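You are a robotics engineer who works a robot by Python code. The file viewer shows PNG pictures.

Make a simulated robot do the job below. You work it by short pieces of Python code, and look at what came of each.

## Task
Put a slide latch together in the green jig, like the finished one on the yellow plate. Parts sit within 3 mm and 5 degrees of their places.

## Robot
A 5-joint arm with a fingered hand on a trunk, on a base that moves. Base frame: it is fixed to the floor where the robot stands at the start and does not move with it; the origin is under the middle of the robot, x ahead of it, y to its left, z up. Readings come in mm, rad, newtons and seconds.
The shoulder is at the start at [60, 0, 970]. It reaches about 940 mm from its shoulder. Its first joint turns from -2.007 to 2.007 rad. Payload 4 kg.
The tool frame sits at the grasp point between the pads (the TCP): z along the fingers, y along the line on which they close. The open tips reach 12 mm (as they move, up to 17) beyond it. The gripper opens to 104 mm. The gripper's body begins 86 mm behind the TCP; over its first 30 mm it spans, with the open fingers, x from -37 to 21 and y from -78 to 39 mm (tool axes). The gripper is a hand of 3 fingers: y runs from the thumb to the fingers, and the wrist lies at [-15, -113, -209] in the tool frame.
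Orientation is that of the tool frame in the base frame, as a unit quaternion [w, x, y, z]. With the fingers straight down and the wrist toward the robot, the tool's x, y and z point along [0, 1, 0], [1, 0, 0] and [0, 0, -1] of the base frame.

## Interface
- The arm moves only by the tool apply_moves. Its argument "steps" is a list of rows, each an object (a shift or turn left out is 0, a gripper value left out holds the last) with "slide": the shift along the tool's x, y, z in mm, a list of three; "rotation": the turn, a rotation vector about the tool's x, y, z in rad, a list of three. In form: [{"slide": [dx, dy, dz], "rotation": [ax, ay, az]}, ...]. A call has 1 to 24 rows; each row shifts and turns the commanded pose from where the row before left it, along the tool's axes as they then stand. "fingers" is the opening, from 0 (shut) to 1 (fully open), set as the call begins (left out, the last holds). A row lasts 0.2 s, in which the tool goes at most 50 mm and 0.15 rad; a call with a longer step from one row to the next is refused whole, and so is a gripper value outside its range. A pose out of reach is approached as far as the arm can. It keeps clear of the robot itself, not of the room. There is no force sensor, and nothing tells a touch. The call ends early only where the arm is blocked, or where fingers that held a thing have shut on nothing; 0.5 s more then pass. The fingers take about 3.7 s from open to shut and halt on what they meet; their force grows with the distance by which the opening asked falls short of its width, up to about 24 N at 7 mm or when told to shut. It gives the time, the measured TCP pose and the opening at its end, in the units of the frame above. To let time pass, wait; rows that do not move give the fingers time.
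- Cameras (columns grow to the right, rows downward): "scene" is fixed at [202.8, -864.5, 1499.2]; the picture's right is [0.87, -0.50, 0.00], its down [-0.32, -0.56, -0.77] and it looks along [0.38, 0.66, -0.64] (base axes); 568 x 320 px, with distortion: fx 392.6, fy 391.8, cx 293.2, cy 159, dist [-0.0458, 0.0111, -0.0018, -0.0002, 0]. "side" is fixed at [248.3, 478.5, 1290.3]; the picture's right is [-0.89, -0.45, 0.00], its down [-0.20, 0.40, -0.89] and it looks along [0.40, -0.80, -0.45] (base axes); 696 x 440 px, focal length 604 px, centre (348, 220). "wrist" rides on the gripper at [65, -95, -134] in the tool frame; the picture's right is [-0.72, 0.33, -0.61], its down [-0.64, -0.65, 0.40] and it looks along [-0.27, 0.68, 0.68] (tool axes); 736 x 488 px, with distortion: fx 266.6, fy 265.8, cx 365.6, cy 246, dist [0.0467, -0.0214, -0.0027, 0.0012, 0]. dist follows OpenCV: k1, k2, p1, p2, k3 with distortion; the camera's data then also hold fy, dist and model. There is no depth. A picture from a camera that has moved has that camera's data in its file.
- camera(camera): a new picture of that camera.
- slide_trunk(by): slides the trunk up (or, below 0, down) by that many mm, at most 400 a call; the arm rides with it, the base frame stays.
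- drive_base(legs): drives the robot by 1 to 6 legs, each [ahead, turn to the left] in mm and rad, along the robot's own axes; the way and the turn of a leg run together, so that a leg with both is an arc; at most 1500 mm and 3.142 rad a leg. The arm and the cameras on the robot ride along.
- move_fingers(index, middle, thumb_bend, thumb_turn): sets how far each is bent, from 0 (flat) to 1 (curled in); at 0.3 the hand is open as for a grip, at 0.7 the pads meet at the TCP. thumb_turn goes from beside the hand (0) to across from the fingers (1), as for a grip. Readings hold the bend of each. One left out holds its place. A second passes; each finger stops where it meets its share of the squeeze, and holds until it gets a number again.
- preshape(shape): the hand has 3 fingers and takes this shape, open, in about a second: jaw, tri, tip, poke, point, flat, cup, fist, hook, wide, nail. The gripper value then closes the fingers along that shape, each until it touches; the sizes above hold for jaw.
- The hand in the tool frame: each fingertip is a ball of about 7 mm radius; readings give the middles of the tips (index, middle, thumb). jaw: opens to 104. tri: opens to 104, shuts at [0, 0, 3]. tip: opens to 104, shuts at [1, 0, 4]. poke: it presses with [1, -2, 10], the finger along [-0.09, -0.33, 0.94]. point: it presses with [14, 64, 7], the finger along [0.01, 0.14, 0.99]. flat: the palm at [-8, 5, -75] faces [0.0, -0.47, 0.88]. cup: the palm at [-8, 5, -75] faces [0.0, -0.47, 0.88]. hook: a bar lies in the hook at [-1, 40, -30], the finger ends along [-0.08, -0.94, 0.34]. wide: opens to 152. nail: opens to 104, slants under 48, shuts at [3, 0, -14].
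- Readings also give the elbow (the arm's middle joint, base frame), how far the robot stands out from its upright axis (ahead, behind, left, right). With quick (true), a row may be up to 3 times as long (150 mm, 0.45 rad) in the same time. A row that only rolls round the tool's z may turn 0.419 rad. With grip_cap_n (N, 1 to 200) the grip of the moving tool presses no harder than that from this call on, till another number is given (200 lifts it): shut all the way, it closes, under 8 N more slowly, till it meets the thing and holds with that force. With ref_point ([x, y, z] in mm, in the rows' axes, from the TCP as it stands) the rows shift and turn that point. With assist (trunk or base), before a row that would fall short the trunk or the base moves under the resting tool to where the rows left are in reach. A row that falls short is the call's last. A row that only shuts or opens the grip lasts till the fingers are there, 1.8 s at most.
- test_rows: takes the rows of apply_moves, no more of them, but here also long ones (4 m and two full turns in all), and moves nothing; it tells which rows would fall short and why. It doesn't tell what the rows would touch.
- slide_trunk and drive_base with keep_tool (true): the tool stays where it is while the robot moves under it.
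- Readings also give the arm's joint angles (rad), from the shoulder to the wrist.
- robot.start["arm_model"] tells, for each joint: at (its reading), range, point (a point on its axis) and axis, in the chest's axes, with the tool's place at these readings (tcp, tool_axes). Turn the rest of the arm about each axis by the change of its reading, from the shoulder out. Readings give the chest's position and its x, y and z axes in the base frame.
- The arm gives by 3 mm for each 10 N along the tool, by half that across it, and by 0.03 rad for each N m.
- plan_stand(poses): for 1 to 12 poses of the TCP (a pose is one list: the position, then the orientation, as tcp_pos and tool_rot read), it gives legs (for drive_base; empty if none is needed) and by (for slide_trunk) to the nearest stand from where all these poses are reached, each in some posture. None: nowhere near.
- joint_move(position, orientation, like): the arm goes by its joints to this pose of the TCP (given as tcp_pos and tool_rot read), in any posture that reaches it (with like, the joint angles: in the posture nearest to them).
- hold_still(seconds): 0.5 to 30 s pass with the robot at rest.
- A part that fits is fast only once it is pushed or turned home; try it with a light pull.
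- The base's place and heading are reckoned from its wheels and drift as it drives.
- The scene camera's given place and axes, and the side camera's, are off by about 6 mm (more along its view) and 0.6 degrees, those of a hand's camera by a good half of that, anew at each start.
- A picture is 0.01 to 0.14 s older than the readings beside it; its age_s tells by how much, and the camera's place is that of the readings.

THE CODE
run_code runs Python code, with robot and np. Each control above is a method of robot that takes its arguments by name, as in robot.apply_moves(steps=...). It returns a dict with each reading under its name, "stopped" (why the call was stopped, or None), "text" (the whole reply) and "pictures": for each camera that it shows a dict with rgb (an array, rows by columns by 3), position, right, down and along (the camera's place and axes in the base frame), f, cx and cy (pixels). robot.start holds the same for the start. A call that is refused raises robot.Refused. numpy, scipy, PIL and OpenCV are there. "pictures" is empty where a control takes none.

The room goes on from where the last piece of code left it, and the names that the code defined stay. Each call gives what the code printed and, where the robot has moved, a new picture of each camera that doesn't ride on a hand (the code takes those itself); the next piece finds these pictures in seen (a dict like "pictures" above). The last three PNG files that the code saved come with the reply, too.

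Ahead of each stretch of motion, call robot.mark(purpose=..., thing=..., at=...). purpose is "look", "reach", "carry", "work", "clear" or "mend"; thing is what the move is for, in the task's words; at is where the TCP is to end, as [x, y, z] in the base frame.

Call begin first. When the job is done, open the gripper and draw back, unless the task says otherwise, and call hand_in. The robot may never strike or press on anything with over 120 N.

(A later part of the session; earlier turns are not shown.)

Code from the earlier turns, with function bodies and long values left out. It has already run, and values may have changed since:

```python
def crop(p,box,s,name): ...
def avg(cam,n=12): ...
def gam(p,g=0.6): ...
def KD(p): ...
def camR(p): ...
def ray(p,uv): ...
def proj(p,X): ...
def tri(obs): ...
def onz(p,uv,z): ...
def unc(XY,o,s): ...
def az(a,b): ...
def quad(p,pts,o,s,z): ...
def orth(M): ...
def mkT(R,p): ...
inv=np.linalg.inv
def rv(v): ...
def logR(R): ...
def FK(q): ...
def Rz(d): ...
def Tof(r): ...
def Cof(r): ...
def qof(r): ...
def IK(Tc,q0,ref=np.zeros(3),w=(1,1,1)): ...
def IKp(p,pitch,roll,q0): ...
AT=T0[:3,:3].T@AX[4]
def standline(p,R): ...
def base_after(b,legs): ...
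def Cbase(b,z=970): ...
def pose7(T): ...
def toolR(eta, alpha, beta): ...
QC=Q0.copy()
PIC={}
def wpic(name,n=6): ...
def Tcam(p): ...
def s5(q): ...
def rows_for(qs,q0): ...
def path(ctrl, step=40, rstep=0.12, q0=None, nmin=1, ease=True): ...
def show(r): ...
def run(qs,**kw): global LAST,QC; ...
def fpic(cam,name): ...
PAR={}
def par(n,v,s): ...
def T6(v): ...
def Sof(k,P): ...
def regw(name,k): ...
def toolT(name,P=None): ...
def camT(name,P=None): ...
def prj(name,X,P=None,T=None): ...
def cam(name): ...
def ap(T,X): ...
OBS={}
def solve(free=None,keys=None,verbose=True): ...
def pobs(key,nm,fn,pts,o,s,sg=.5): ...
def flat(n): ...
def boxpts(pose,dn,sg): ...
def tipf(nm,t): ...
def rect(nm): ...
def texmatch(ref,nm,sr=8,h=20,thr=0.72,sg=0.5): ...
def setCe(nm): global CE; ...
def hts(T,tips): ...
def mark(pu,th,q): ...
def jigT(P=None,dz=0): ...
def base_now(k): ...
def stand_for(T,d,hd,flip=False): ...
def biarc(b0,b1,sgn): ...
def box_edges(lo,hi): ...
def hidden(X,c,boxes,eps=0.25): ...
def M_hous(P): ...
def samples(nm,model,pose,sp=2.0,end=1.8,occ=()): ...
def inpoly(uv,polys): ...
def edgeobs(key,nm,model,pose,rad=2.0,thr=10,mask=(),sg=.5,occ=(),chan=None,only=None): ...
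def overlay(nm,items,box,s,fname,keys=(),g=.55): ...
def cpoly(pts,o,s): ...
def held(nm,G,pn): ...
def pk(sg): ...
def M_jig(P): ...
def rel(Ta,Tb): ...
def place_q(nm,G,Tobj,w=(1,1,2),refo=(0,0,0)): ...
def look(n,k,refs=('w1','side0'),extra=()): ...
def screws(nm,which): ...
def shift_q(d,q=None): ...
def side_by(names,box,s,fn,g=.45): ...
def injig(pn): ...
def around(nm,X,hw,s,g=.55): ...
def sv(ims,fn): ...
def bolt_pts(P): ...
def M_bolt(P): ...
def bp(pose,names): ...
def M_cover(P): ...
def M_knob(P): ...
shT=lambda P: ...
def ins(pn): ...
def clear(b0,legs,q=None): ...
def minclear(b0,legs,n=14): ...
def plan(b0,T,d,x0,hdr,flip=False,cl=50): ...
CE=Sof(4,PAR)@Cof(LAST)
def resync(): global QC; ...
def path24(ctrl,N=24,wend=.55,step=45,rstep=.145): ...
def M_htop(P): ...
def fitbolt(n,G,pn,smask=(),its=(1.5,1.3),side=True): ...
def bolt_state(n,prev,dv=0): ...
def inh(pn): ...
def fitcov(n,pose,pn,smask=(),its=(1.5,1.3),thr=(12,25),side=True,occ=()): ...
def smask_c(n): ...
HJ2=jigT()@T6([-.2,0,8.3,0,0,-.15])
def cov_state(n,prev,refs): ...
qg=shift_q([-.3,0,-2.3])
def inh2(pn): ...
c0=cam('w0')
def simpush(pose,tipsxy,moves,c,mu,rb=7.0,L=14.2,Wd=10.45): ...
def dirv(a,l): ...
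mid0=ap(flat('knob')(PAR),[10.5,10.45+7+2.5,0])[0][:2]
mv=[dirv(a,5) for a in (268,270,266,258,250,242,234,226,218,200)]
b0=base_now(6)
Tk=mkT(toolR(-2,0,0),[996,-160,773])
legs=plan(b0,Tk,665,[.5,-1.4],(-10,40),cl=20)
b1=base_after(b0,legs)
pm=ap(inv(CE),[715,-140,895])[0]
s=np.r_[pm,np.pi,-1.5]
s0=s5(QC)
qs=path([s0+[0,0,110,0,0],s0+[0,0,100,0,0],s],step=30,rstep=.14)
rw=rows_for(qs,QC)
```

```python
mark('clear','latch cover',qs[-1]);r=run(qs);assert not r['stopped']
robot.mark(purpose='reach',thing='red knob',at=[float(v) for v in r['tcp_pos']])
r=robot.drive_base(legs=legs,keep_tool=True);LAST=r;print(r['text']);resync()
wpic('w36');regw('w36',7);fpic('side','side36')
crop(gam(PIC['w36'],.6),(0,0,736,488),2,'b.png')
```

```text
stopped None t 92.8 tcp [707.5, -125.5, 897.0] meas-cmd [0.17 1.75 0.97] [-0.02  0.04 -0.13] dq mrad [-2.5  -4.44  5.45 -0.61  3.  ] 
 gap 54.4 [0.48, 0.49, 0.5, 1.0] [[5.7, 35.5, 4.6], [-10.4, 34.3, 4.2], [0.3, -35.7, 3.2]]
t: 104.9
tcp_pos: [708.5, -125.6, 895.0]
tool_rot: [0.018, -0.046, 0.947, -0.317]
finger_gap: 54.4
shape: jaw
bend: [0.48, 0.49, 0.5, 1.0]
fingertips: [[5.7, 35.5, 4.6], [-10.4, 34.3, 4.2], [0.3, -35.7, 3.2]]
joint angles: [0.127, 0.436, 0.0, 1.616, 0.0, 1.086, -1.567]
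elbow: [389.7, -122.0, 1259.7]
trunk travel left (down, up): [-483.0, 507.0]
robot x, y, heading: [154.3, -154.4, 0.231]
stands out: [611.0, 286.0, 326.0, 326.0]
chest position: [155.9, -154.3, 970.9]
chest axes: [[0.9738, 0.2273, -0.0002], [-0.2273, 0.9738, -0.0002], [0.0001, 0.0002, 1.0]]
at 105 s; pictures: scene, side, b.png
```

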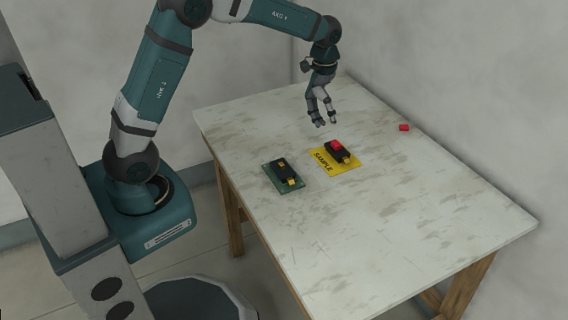

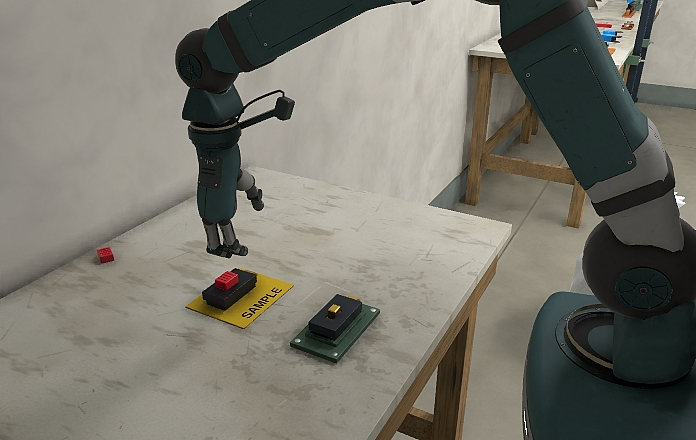

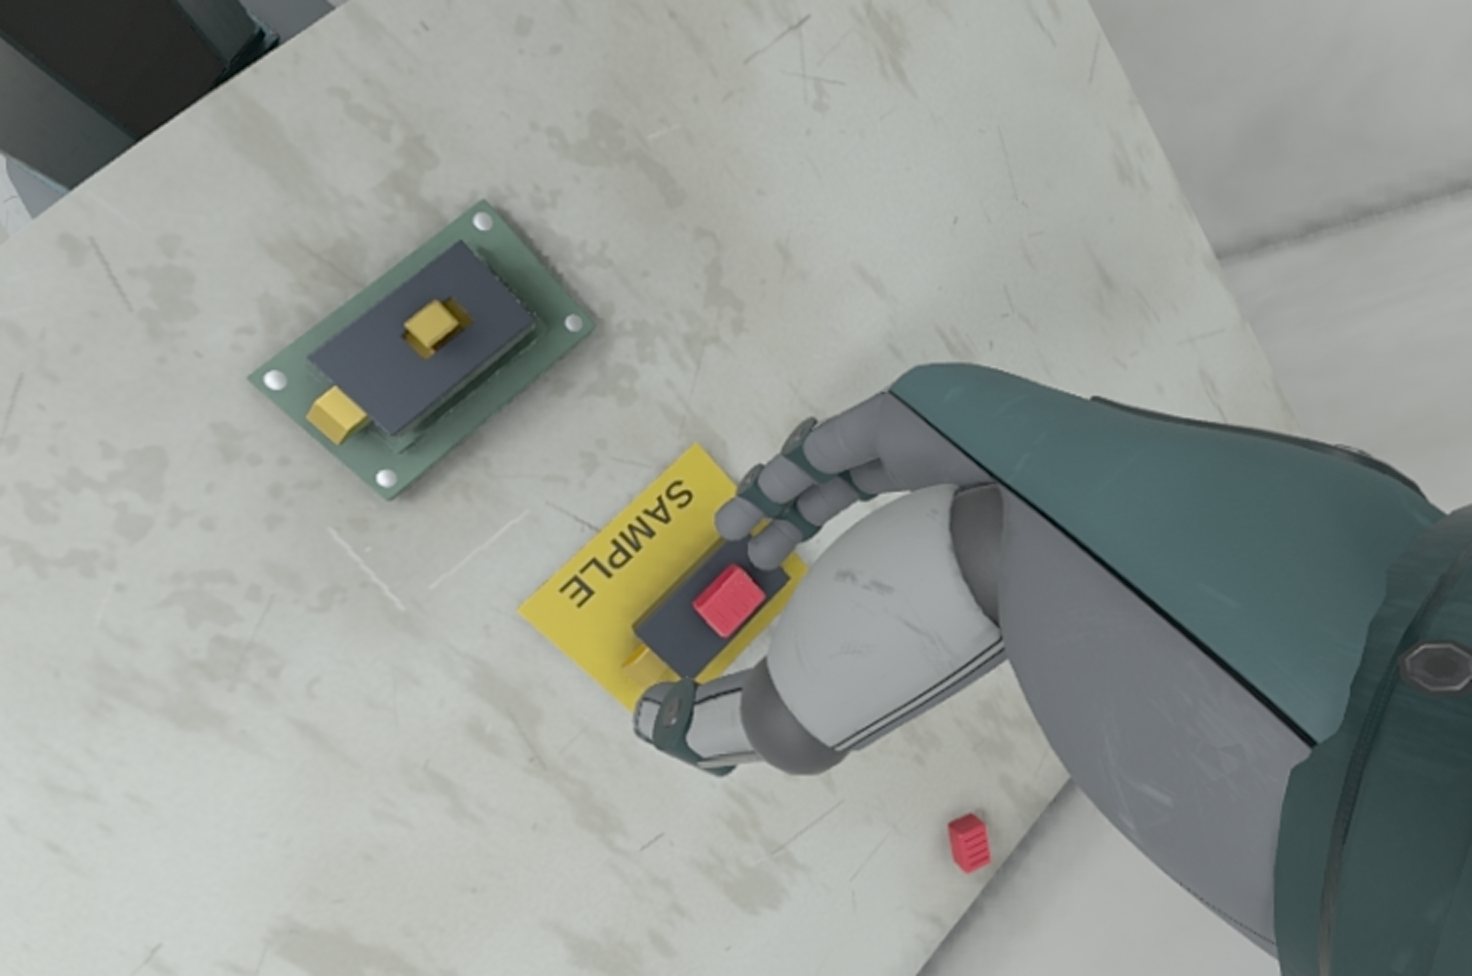

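```python
for rf in ('w1','side0','w12','w24'): texmatch(rf,'w36')
solve(['S7','Nw36'],[k for k in OBS if OBS[k][0]=='w36']);screws('w36',[0,1,2,3]);solve(['S7','Nw36'],[k for k in OBS if OBS[k][0]=='w36'],verbose=False)
setCe('w36');print(base_now(7))
MID=np.array([-11.3,45,3.9]);Rk=toolR(1,0,0)
qg,e,er=IK(inv(CE)@mkT(Rk,np.r_[mid0+[-12,0],PAR['zt'][0]+36]-Rk@MID),np.array([.2,1.1,.7,.6,0]),MID,w=(5,5,.1));print(qg,e,er)
s0=s5(QC);s=s5(qg);qs=path([s+[-20,0,90,0,0],s],step=35,rstep=.14);rw=rows_for(qs,QC)
print(len(qs),max(np.linalg.norm(x['rotation']) for x in rw),np.array([ap(CE@FK(q),[[-22,67,-32],[18,67,-32]])[:,0].max() for q in qs]),np.array([hts(CE@FK(q),[[0,45,11],[0,-45,11]]).min() for q in qs]))
mark('reach','red knob',qg);r=run(qs,fingers=0.73)
look(37,7,('w24','w36','side0','w27'))
overlay('w37',[(M_knob,flat('knob'))],(240,170,440,400),5,'a.png',g=.7)
crop(gam(PIC['side37']),(60,170,170,280),9,'b.png');crop(gam(PIC['scene37']),(360,70,440,150),12,'c.png')
```

```text
w1 w36 51 of 51 [-0.69  5.6 ] [1.89 0.99]
side0 w36 60 of 60 [1.58 5.63] [2.01 1.06]
w12 w36 51 of 51 [1.71 5.72] [1.81 0.71]
w24 w36 few 0
S7 [  5.4  -16.34  -1.54] +- [0.51 0.58 0.12]
Nw36 [ 0.   -0.08 -0.1  -0.05  0.03 -0.02] +- [0.5  0.4  0.31 0.03 0.08 0.1 ]
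{'x_w1_w36': 0.09, 'x_side0_w36': 0.12, 'x_w12_w36': 0.12}
screw resid [[-0.41  0.06]
 [-0.22  0.02]
 [-0.01 -0.06]
 [-0.   -0.14]]
[ 161.36 -159.37    0.2 ]
[ 0.19  1.03  0.94  0.52 -0.  ] 1.029047402507307e-06 [-0.    0.   -0.19]
15 0.13765641019710856 [ 743.28  766.69  795.54  823.75  851.13  877.53  902.84  927.    950.    971.89  992.84 1013.2  1033.83 1046.97 1050.82] [99.09 98.89 98.74 98.65 98.51 98.2  97.58 96.44 94.48 91.3  86.23 77.91 62.29 41.47 28.9 ]
stopped None t 108.4 tcp [976.1, -94.1, 798.7] meas-cmd [-1.8   2.52 -2.76] [ 0.05 -0.03  0.09] dq mrad [-3.64 -0.6   7.42 -6.77  0.64] 
 gap 75.8 [0.41, 0.41, 0.41, 0.99] [[5.6, 44.3, 4.1], [-11.3, 45.3, 4.3], [-0.4, -46.5, 2.9]]
w24 w37 4 of 4 [0.88 0.27] [0.28 0.07]
w36 w37 few 0
side0 w37 9 of 9 [0.57 0.03] [0.17 0.23]
w27 w37 5 of 5 [0.87 0.28] [0.41 0.15]
Nw37 [-0.07 -0.5   0.19  0.08 -0.04 -0.06] +- [0.1  0.1  0.14 0.11 0.04 0.03]
{'x_w24_w37': 0.22, 'x_side0_w37': 0.23, 'x_w27_w37': 0.38}
at 108 s; pictures: scene, side, a.png, b.png, c.png
```

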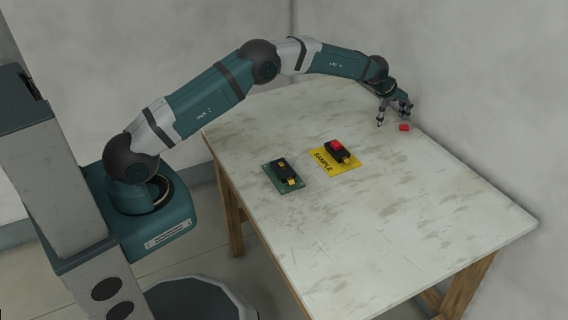

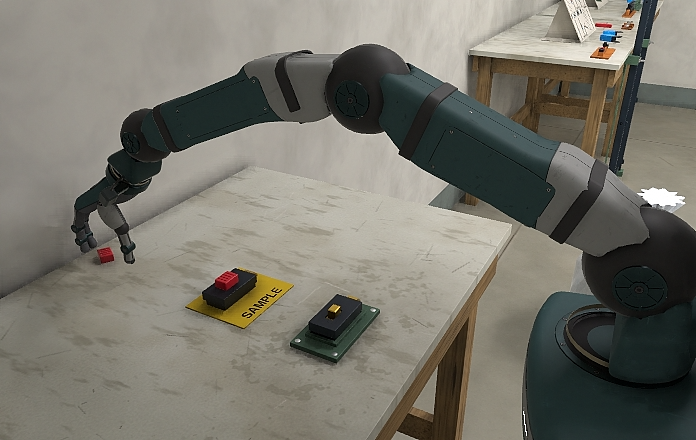

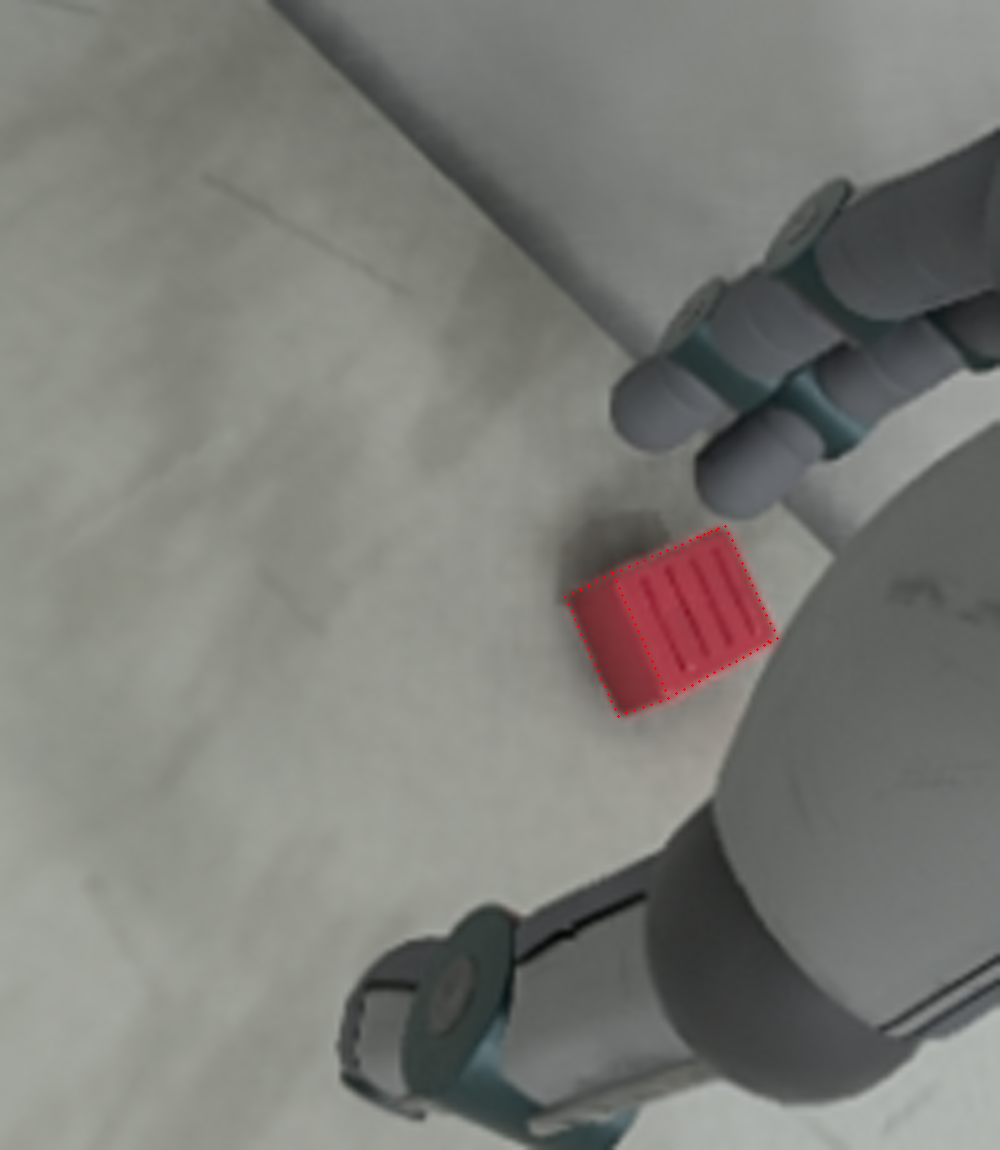

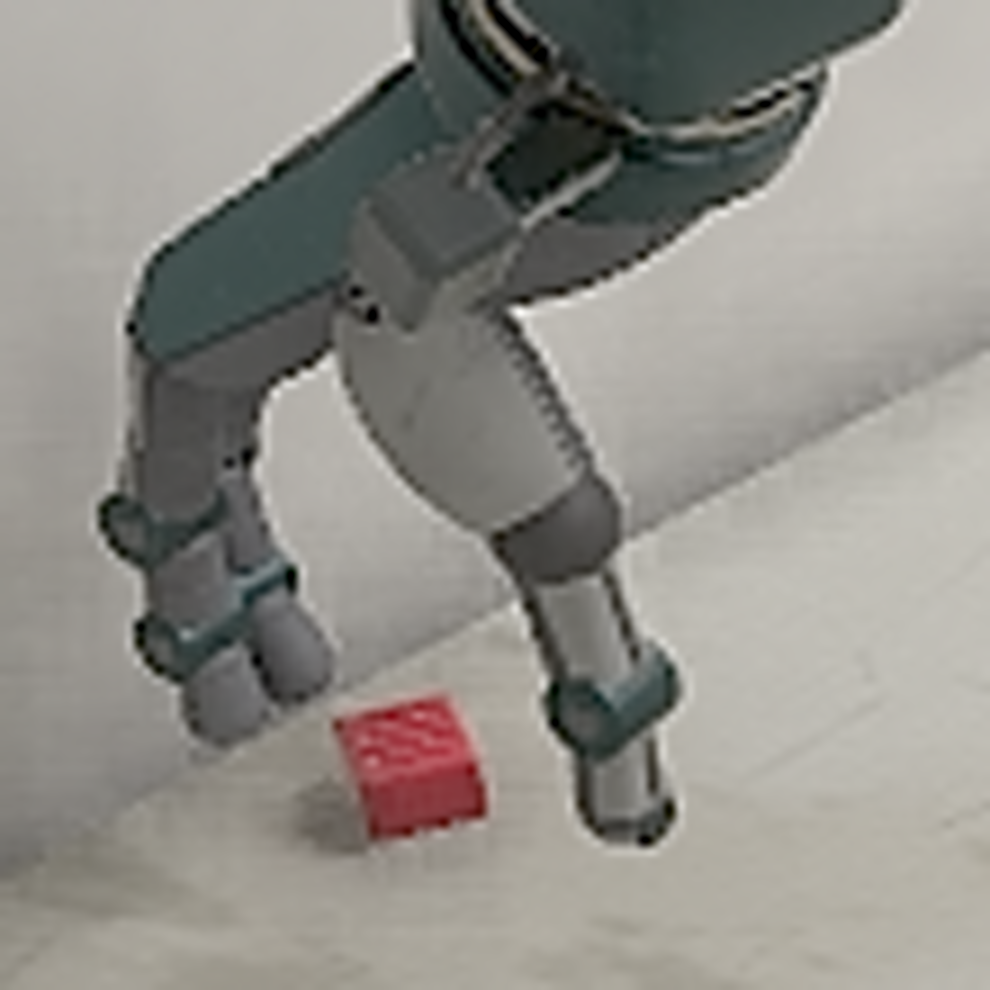

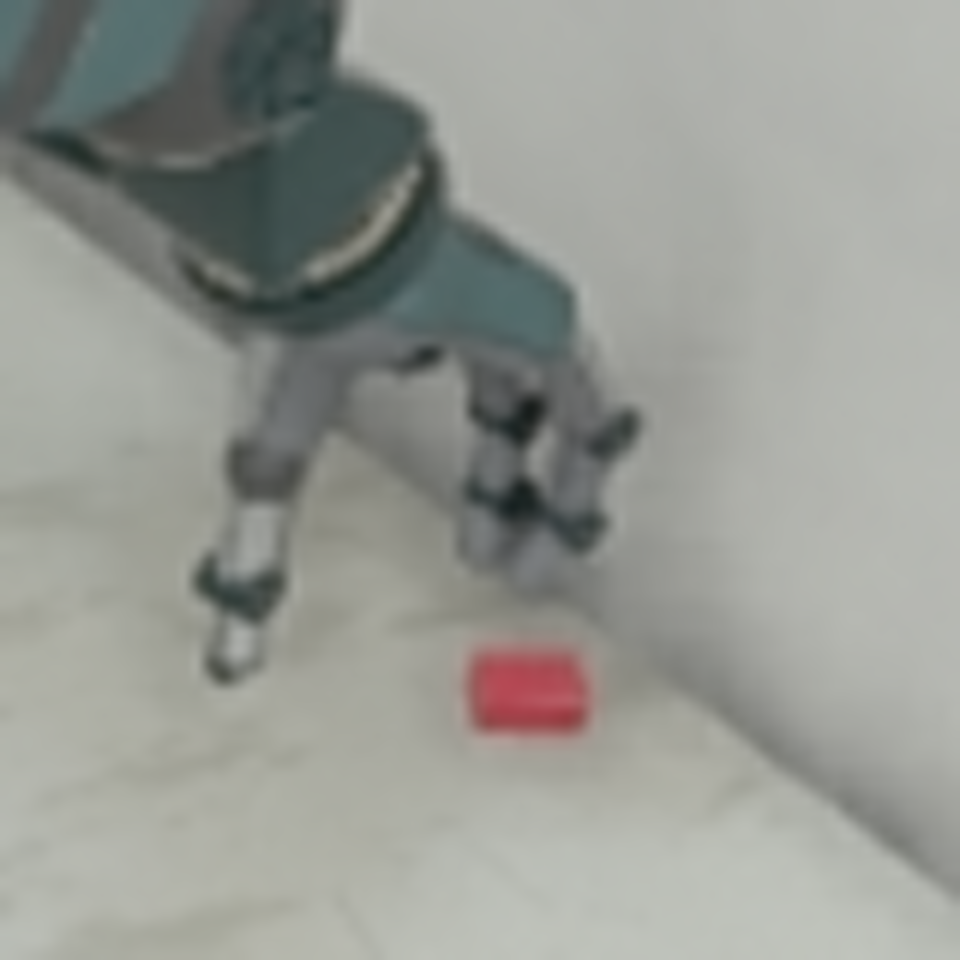

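```python
X,e=tri([(cam('w37'),unc((806,222),(240,170),5)),(cam('side37'),unc((125,527),(60,170),9))]);print(X,e,ap(inv(toolT('w37')),X))
def ontoolx(nm,uv,x,tn):
    o,d=ray(cam(nm),uv);Ti=inv(toolT(tn));o=ap(Ti,o)[0];d=Ti[:3,:3]@d;return o+d*(x-o[0])/d[0]
print(ontoolx('side37',unc((125,527),(60,170),9),19,'w37'),ontoolx('scene37',unc((641,420),(360,70),12),-21,'w37'))
for it in range(2):
    edgeobs('e_kw37','w37',M_knob,flat('knob'),thr=14,rad=1.5,chan=(.15,.85,0))
    solve(['knob','KD'],['e_k'+n for n in ('w37','w24','w25','w27','w14','w2','w5','side0')]+['k_s','sk_w7','sk_s'],verbose=it==1)
print(ap(toolT('w37'),[[6,45,4],MID,[0,-46,2.9]])-[0,0,PAR['zt'][0]])
print((prj('w37',ap(toolT('w37'),[[6,45,4],MID]))-[240,170]+.5)*5,(prj('side37',ap(toolT('w37'),[[6,45,4],MID]))-[60,170]+.5)*9)
```

```text
[1028.24 -103.85  836.42] [0.4, 0.4] [[ 16.58  45.74 -38.09]]
[ 19.    42.86 -40.22] [-21.    64.28 -43.68]
knob [1021.1  -146.16  -32.29] +- [0.1  0.07 0.28]
KD [28.55 20.98 12.74] +- [0.19 0.12 0.12]
{'e_kw37': 0.22, 'e_kw24': 0.36, 'e_kw25': 0.43, 'e_kw27': 0.35, 'e_kw14': 0.27, 'e_kw2': 0.39, 'e_kw5': 0.22, 'e_kside0': 0.31, 'k_s': 0.21, 'sk_w7': 0.4, 'sk_s': 0.45}
[[1027.75 -114.5    33.65]
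 [1028.05 -131.8    33.78]
 [ 936.87 -122.13   34.65]]
[[656.35 405.56]
 [736.82 477.24]] [[222.07 708.83]
 [295.03 667.17]]
at 108 s; pictures: none, as the robot has not moved
```

```python
resync();setCe('w37')
mid0=ap(flat('knob')(PAR),[10.5,10.5+7+2.5,0])[0][:2]
def q_mid(xy,h,eta=0.,w=(5,5,.1)):
    Rk=toolR(eta,0,0);q,e,er=IK(inv(CE)@mkT(Rk,np.r_[xy,PAR['zt'][0]+h]-Rk@MID),QC,MID,w=w);return q
qg=q_mid(mid0+[0,2.0],9.3);s=s5(qg)
mark('reach','red knob',qg);r=run(path([s+[0,0,16,0,0],s],step=10))
look(38,7,('w24','w37','side0'))
print(ap(inv(flat('knob')(PAR))@toolT('w38'),[[6,45,4],MID,[0,-46,2.9]]),ap(toolT('w38'),MID),mid0)
overlay('w38',[(M_knob,flat('knob'))],(320,215,430,320),9,'a.png',g=.7)
```

```text
stopped None t 109.9 tcp [988.7, -98.3, 774.9] meas-cmd [-0.79 -3.86 -0.01] [-0.15 -0.03 -0.04] dq mrad [ 2.45 -2.73  0.6  -2.12 -6.68] 
 gap 75.8 [0.41, 0.41, 0.41, 0.99] [[5.6, 44.3, 4.1], [-11.3, 45.3, 4.3], [-0.4, -46.5, 2.9]]
w24 w38 few 2
w37 w38 4 of 4 [-0.67 -0.71] [0.48 1.03]
side0 w38 5 of 5 [-0.88 -0.36] [0.37 0.51]
Nw38 [ 1.39  0.18 -0.71 -0.   -0.02 -0.1 ] +- [0.12 0.09 0.17 0.12 0.06 0.04]
{'x_w37_w38': 0.23, 'x_side0_w38': 0.16}
[[  1.24  34.48  11.03]
 [ 10.73  20.02  11.21]
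 [-71.56 -20.44  11.96]] [[1040.86 -134.98  771.91]] [1040.66 -134.87]
at 110 s; pictures: scene, side, a.png
```

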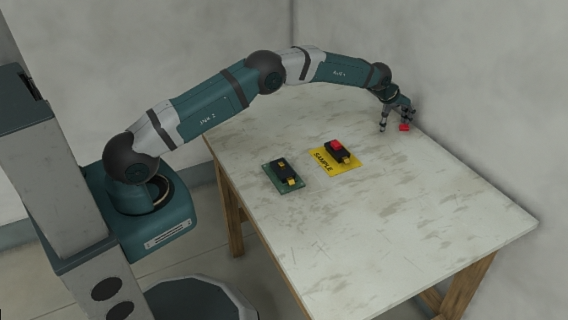

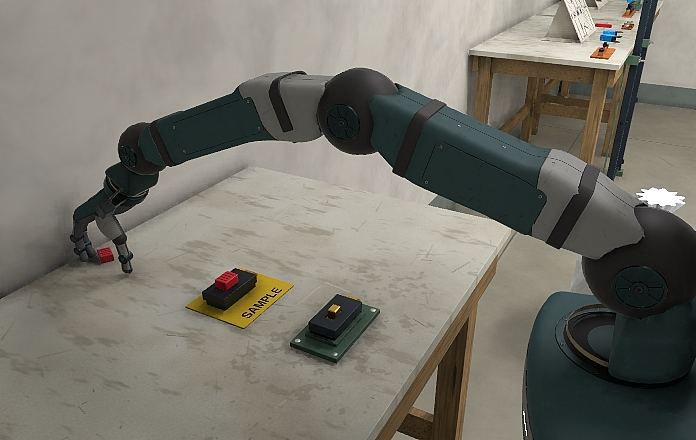

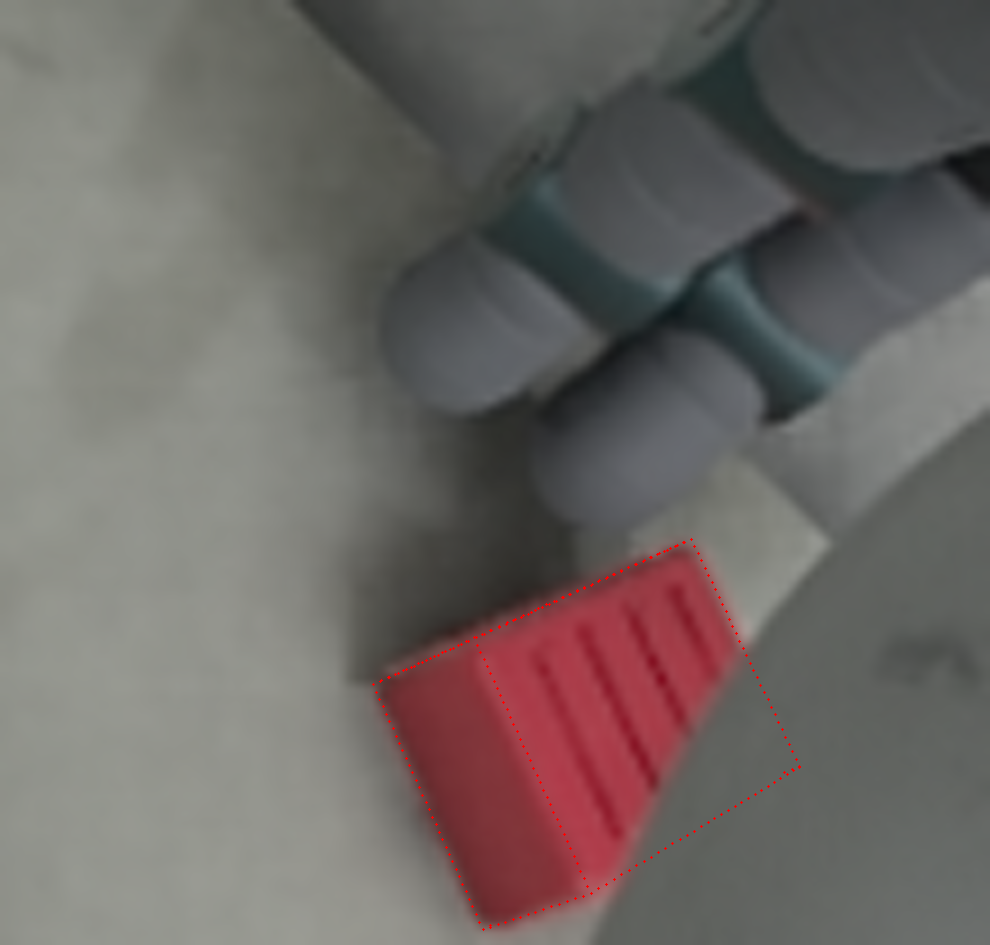

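```python
setCe('w38');m=ap(toolT('w38'),MID)[0][:2];pts=[];mv=[dirv(268,2.5),dirv(269,4.5),dirv(269,4.5),dirv(264,4.5),dirv(257,4.5)]
for v in mv: m=m+v;pts.append(m)
qs=[q_mid(p_,9.0) for p_ in pts]
mark('work','red knob',qs[-1]);r=run(qs)
look(39,7,('w24','w37','w38','side0'))
print(ap(toolT('w39'),MID)-[0,0,PAR['zt'][0]],pts[-1])
par('k39',[1019.3,-153,-66],[5,5,15])
overlay('w39',[(M_knob,flat('k39'))],(320,215,430,320),9,'a.png',g=.7)
overlay('side39',[(M_knob,flat('k39'))],(75,225,145,285),12,'b.png',g=.7)
```

```text
stopped None t 111.1 tcp [987.9, -116.4, 773.4] meas-cmd [-0.81 -2.87  0.8 ] [-0.09 -0.01 -0.05] dq mrad [  3.65   1.29 -10.92   7.08  -5.41] 
 gap 75.8 [0.41, 0.41, 0.41, 0.99] [[5.6, 44.3, 4.1], [-11.3, 45.3, 4.3], [-0.4, -46.5, 2.9]]
w24 w39 few 1
w37 w39 5 of 5 [-1.08  0.34] [0.5  0.51]
w38 w39 4 of 4 [-0.56 -0.06] [0.39 0.48]
side0 w39 7 of 7 [-1.01  0.35] [0.43 0.47]
Nw39 [ 0.67  0.28 -0.42  0.   -0.06 -0.13] +- [0.09 0.07 0.26 0.12 0.08 0.03]
{'x_w37_w39': 0.15, 'x_w38_w39': 0.17, 'x_side0_w39': 0.11}
[[1039.67 -155.08    9.09]] [1039.14 -155.33]
at 111 s; pictures: scene, side, a.png, b.png
```

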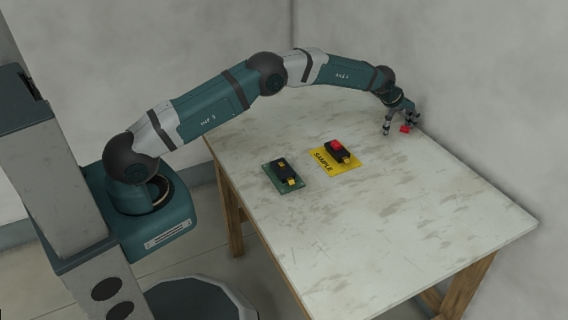

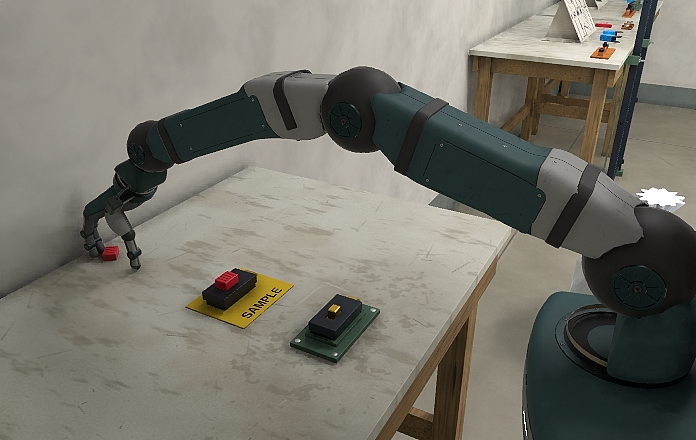

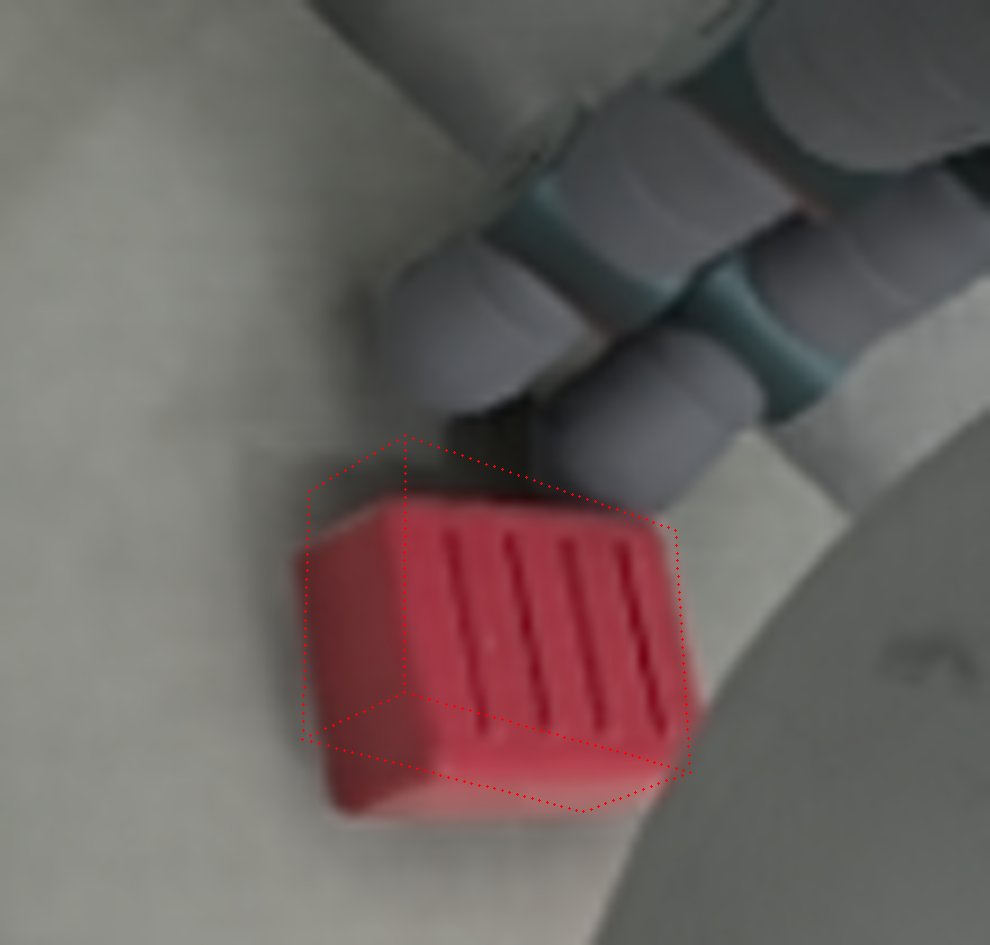

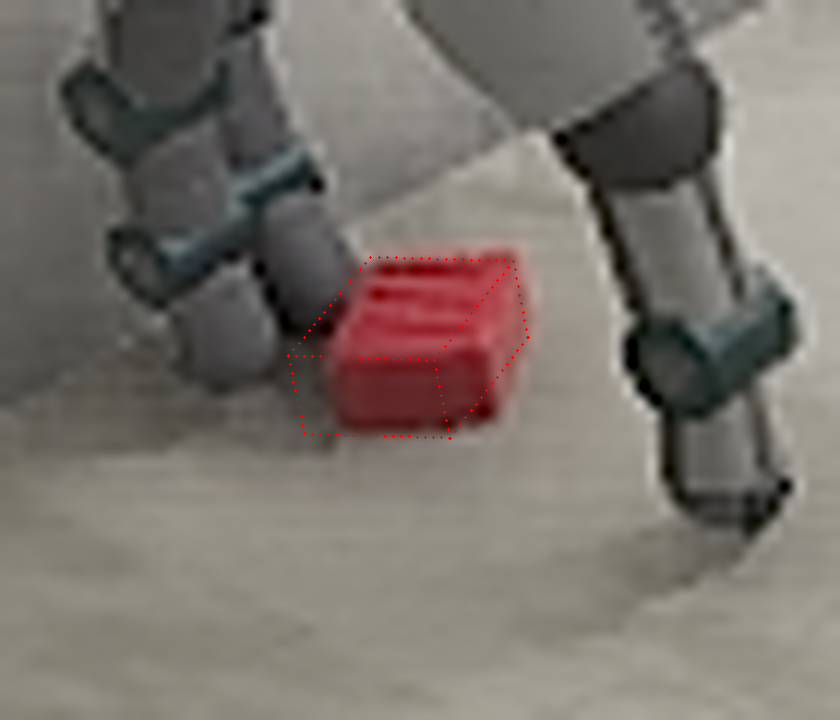

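```python
pobs('k39p','w39',boxpts(flat('k39'),'KD',[(-1,1,1),(1,1,1),(-1,1,0),(-1,-1,0),(-1,-1,1)]),[(392,492),(658,520),(290,552),(335,820),(443,772)],(320,215),9)
ROB=False;solve(['k39'],['k39p']);ROB=True
tp=ap(toolT('w39'),[MID,[6,45,4]]);print(ap(inv(flat('k39')(PAR)),tp))
t38=ap(toolT('w38'),[MID,[6,45,4]])[:,:2]
for c in (14,17,20,23):
    for mu in (.5,.7,1.0): print(c,mu,simpush(PAR['knob'],t38,mv,c,mu)[-1])
```

```text
k39 [1017.33 -154.58  -53.37] +- [0.22 0.18 0.65]
{'k39p': 0.35}
[[13.73 17.63  9.09]
 [-0.   28.14  9.01]]
14 0.5 [1018.44 -152.82  -63.73   11.42   17.45   -4.22   24.84]
14 0.7 [1019.05 -153.45  -65.25   10.12   17.45   -5.71   24.43]
14 1.0 [1019.71 -154.19  -67.1     8.62   17.45   -7.43   23.91]
17 0.5 [1018.22 -154.48  -58.8    11.56   17.45   -3.38   26.16]
17 0.7 [1019.02 -155.31  -60.19   10.02   17.45   -5.13   25.8 ]
17 1.0 [1019.63 -156.01  -61.41    8.74   17.45   -6.59   25.47]
20 0.5 [1018.14 -155.9   -54.64   11.69   17.45   -2.59   27.22]
20 0.7 [1019.1  -156.89  -55.83    9.97   17.45   -4.5    26.92]
20 1.0 [1019.46 -157.27  -56.31    9.31   17.45   -5.25   26.8 ]
23 0.5 [1018.15 -157.07  -51.21   11.8    17.45   -1.87   28.06]
23 0.7 [1019.18 -158.1   -52.11   10.07   17.45   -3.76   27.84]
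23 1.0 [1019.34 -158.27  -52.25    9.8    17.45   -4.05   27.81]
at 111 s; pictures: none, as the robot has not moved
```

```python
for c in (15,17,19):
    for mu in (.2,.3,.4): print(c,mu,simpush(PAR['knob'],t38,mv,c,mu)[-1])
mv2=[dirv(a,4.5) for a in (214,211,207,202,197,192,187,182)]
for c,mu in ((17,.25),(18,.4),(20,1.0)): print(simpush(PAR['k39'],tp[:,:2],mv2,c,mu))
```

```text
15 0.2 [1017.01 -152.18  -59.46   13.96   17.45   -1.08   25.99]
15 0.3 [1017.49 -152.59  -60.31   13.11   17.45   -2.06   25.76]
15 0.4 [1017.94 -153.    -61.17   12.26   17.45   -3.03   25.53]
17 0.2 [1016.68 -153.04  -56.46   14.32   17.45   -0.26   26.76]
17 0.3 [1017.22 -153.52  -57.25   13.39   17.45   -1.32   26.56]
17 0.4 [1017.74 -154.    -58.03   12.46   17.45   -2.36   26.36]
19 0.2 [1016.39 -153.79  -53.75   14.69   17.43    0.57   27.42]
19 0.3 [1017.02 -154.36  -54.55   13.63   17.45   -0.63   27.25]
19 0.4 [1017.6  -154.9   -55.24   12.63   17.45   -1.74   27.07]
[[1014.49 -155.59  -59.47   12.63   17.45   -2.15   26.45]
 [1011.32 -156.39  -65.6    11.79   17.45   -3.86   24.82]
 [1008.03 -156.97  -71.64   11.05   17.45   -5.29   23.13]
 [1004.64 -157.31  -77.59   10.32   17.45   -6.52   21.41]
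 [1001.16 -157.41  -83.41    9.61   17.45   -7.54   19.68]
 [ 997.61 -157.25  -89.1     8.92   17.45   -8.37   17.97]
 [ 993.38 -157.51  -90.97    8.64   17.5    -8.66   17.45]
 [ 988.89 -157.74  -90.96    8.57   17.49   -8.73   17.45]]
[[1014.25 -155.47  -58.79   13.06   17.45   -1.6    26.63]
 [1011.01 -156.27  -64.49   12.37   17.45   -3.14   25.12]
 [1007.7  -156.89  -70.19   11.67   17.45   -4.52   23.54]
 [1004.29 -157.28  -75.79   10.99   17.45   -5.72   21.94]
 [1000.78 -157.41  -81.26   10.32   17.45   -6.74   20.32]
 [ 997.2  -157.28  -86.59    9.67   17.45   -7.58   18.72]
 [ 993.38 -157.11  -91.01    9.03   17.51   -8.27   17.45]
 [ 988.89 -157.51  -90.97    8.8    17.5    -8.5    17.45]]
[[1014.18 -155.64  -58.17   13.14   17.45   -1.43   26.78]
 [1010.86 -156.6   -63.19   12.53   17.45   -2.8    25.47]
 [1007.44 -157.38  -68.16   11.92   17.45   -4.04   24.11]
 [1003.9  -157.91  -73.     11.33   17.45   -5.14   22.74]
 [1000.25 -158.17  -77.68   10.76   17.45   -6.08   21.38]
 [ 996.52 -158.15  -82.18   10.21   17.45   -6.89   20.05]
 [ 992.72 -157.84  -86.5     9.69   17.45   -7.57   18.75]
 [ 988.88 -157.23  -90.61    9.18   17.45   -8.12   17.51]]
at 111 s; pictures: none, as the robot has not moved
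```

```python
setCe('w39');m=tp[0,:2].copy();pts=[]
for v in mv2[:6]: m=m+v;pts.append(m)
qs=[q_mid(p_,9.0) for p_ in pts]
mark('work','red knob',qs[-1]);r=run(qs)
look(40,7,('w24','w37','w39','side0'))
print(ap(toolT('w40'),[MID,[6,45,4],[0,-46,2.9]])-[0,0,PAR['zt'][0]],pts[-1])
par('k40',[997.3,-157.3,-87],[5,5,15])
overlay('w40',[(M_knob,flat('k40'))],(320,215,430,320),9,'a.png',g=.7)
```

```text
stopped None t 112.8 tcp [965.1, -128.4, 773.4] meas-cmd [ 0.53 -4.11  0.77] [ 0.07 -0.17 -0.16] dq mrad [  1.81   4.08 -10.13   4.69  -0.3 ] 
 gap 75.8 [0.41, 0.41, 0.41, 0.99] [[5.6, 44.3, 4.1], [-11.3, 45.3, 4.3], [-0.4, -46.5, 2.9]]
w24 w40 few 1
w37 w40 few 2
w39 w40 few 2
side0 w40 7 of 7 [ 0.01 -1.98] [0.41 0.3 ]
Nw40 [ 1.19 -0.18  0.26 -0.    0.06 -0.17] +- [0.27 0.17 0.18 0.12 0.07 0.06]
{'x_side0_w40': 0.19}
[[1015.52 -166.19    8.7 ]
 [1016.02 -148.9     8.67]
 [ 924.88 -152.24    9.55]] [1015.2 -165.9]
at 113 s; pictures: scene, side, a.png
```

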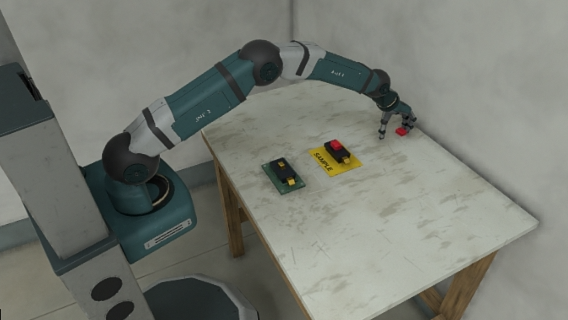

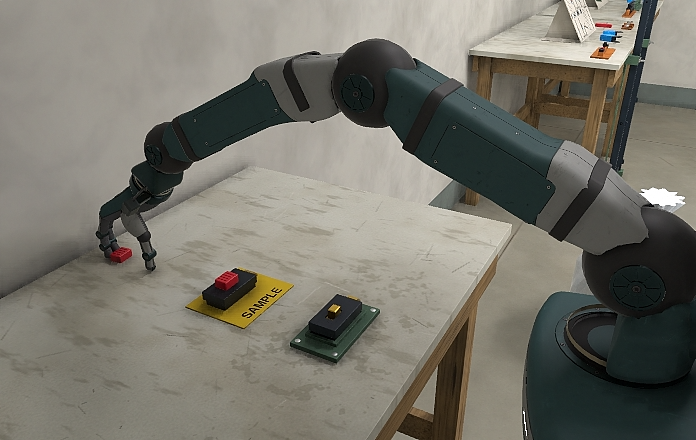

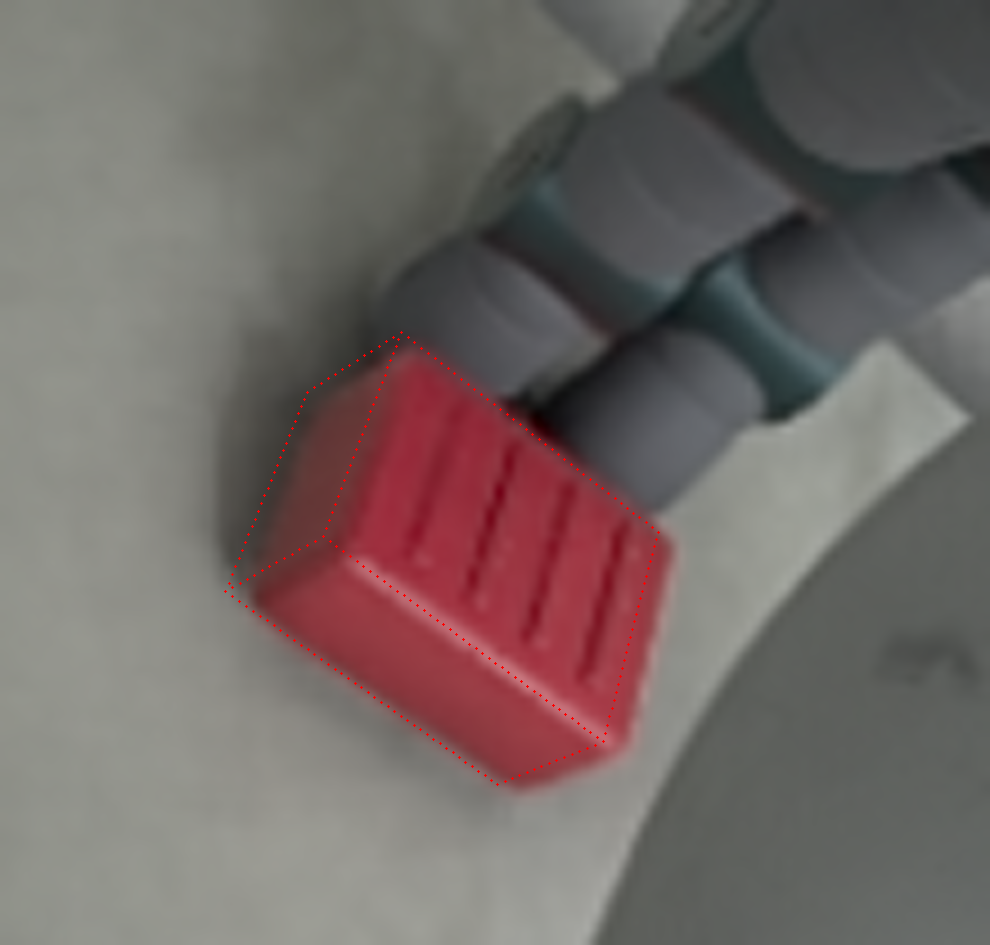

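```python
mark('reach','red knob',QC);r=run([QC]*10,fingers=0.0,grip_cap_n=12)
look(41,7,('w40','w37','side0'))
T41=toolT('w41');c=ap(T41,[-4,-2,3.5])[0];eta=np.degrees(np.arctan2(T41[1,1],T41[0,1]));print(c,eta)
par('k41',[c[0],c[1],eta-90],[5,5,10])
overlay('w41',[(M_knob,flat('k41'))],(305,255,415,365),9,'a.png',g=.7)
overlay('side41',[(M_knob,flat('k41'))],(100,225,170,285),12,'b.png',g=.7)
```

```text
stopped None t 117.4 tcp [965.1, -128.5, 773.2] meas-cmd [ 0.55 -4.23  0.66] [ 0.06 -0.01 -0.16] dq mrad [  3.81   4.08 -10.13   6.69  -0.3 ] 
 gap 16.3 [0.65, 0.65, 0.61, 1.0] [[5.8, 12.9, 3.3], [-9.5, 13.6, 3.7], [0.0, -19.2, 2.8]]
w40 w41 8 of 8 [ 0.12 -1.61] [0.33 0.5 ]
w37 w41 few 1
side0 w41 8 of 8 [ 0.05 -1.91] [0.4  0.31]
Nw41 [ 1.13 -0.18  0.34 -0.03  0.05 -0.17] +- [0.11 0.08 0.13 0.11 0.04 0.03]
{'x_w40_w41': 0.06, 'x_side0_w41': 0.21}
[ 968.72 -157.64  769.45] -1.675107849544908
at 117 s; pictures: scene, side, a.png, b.png
```

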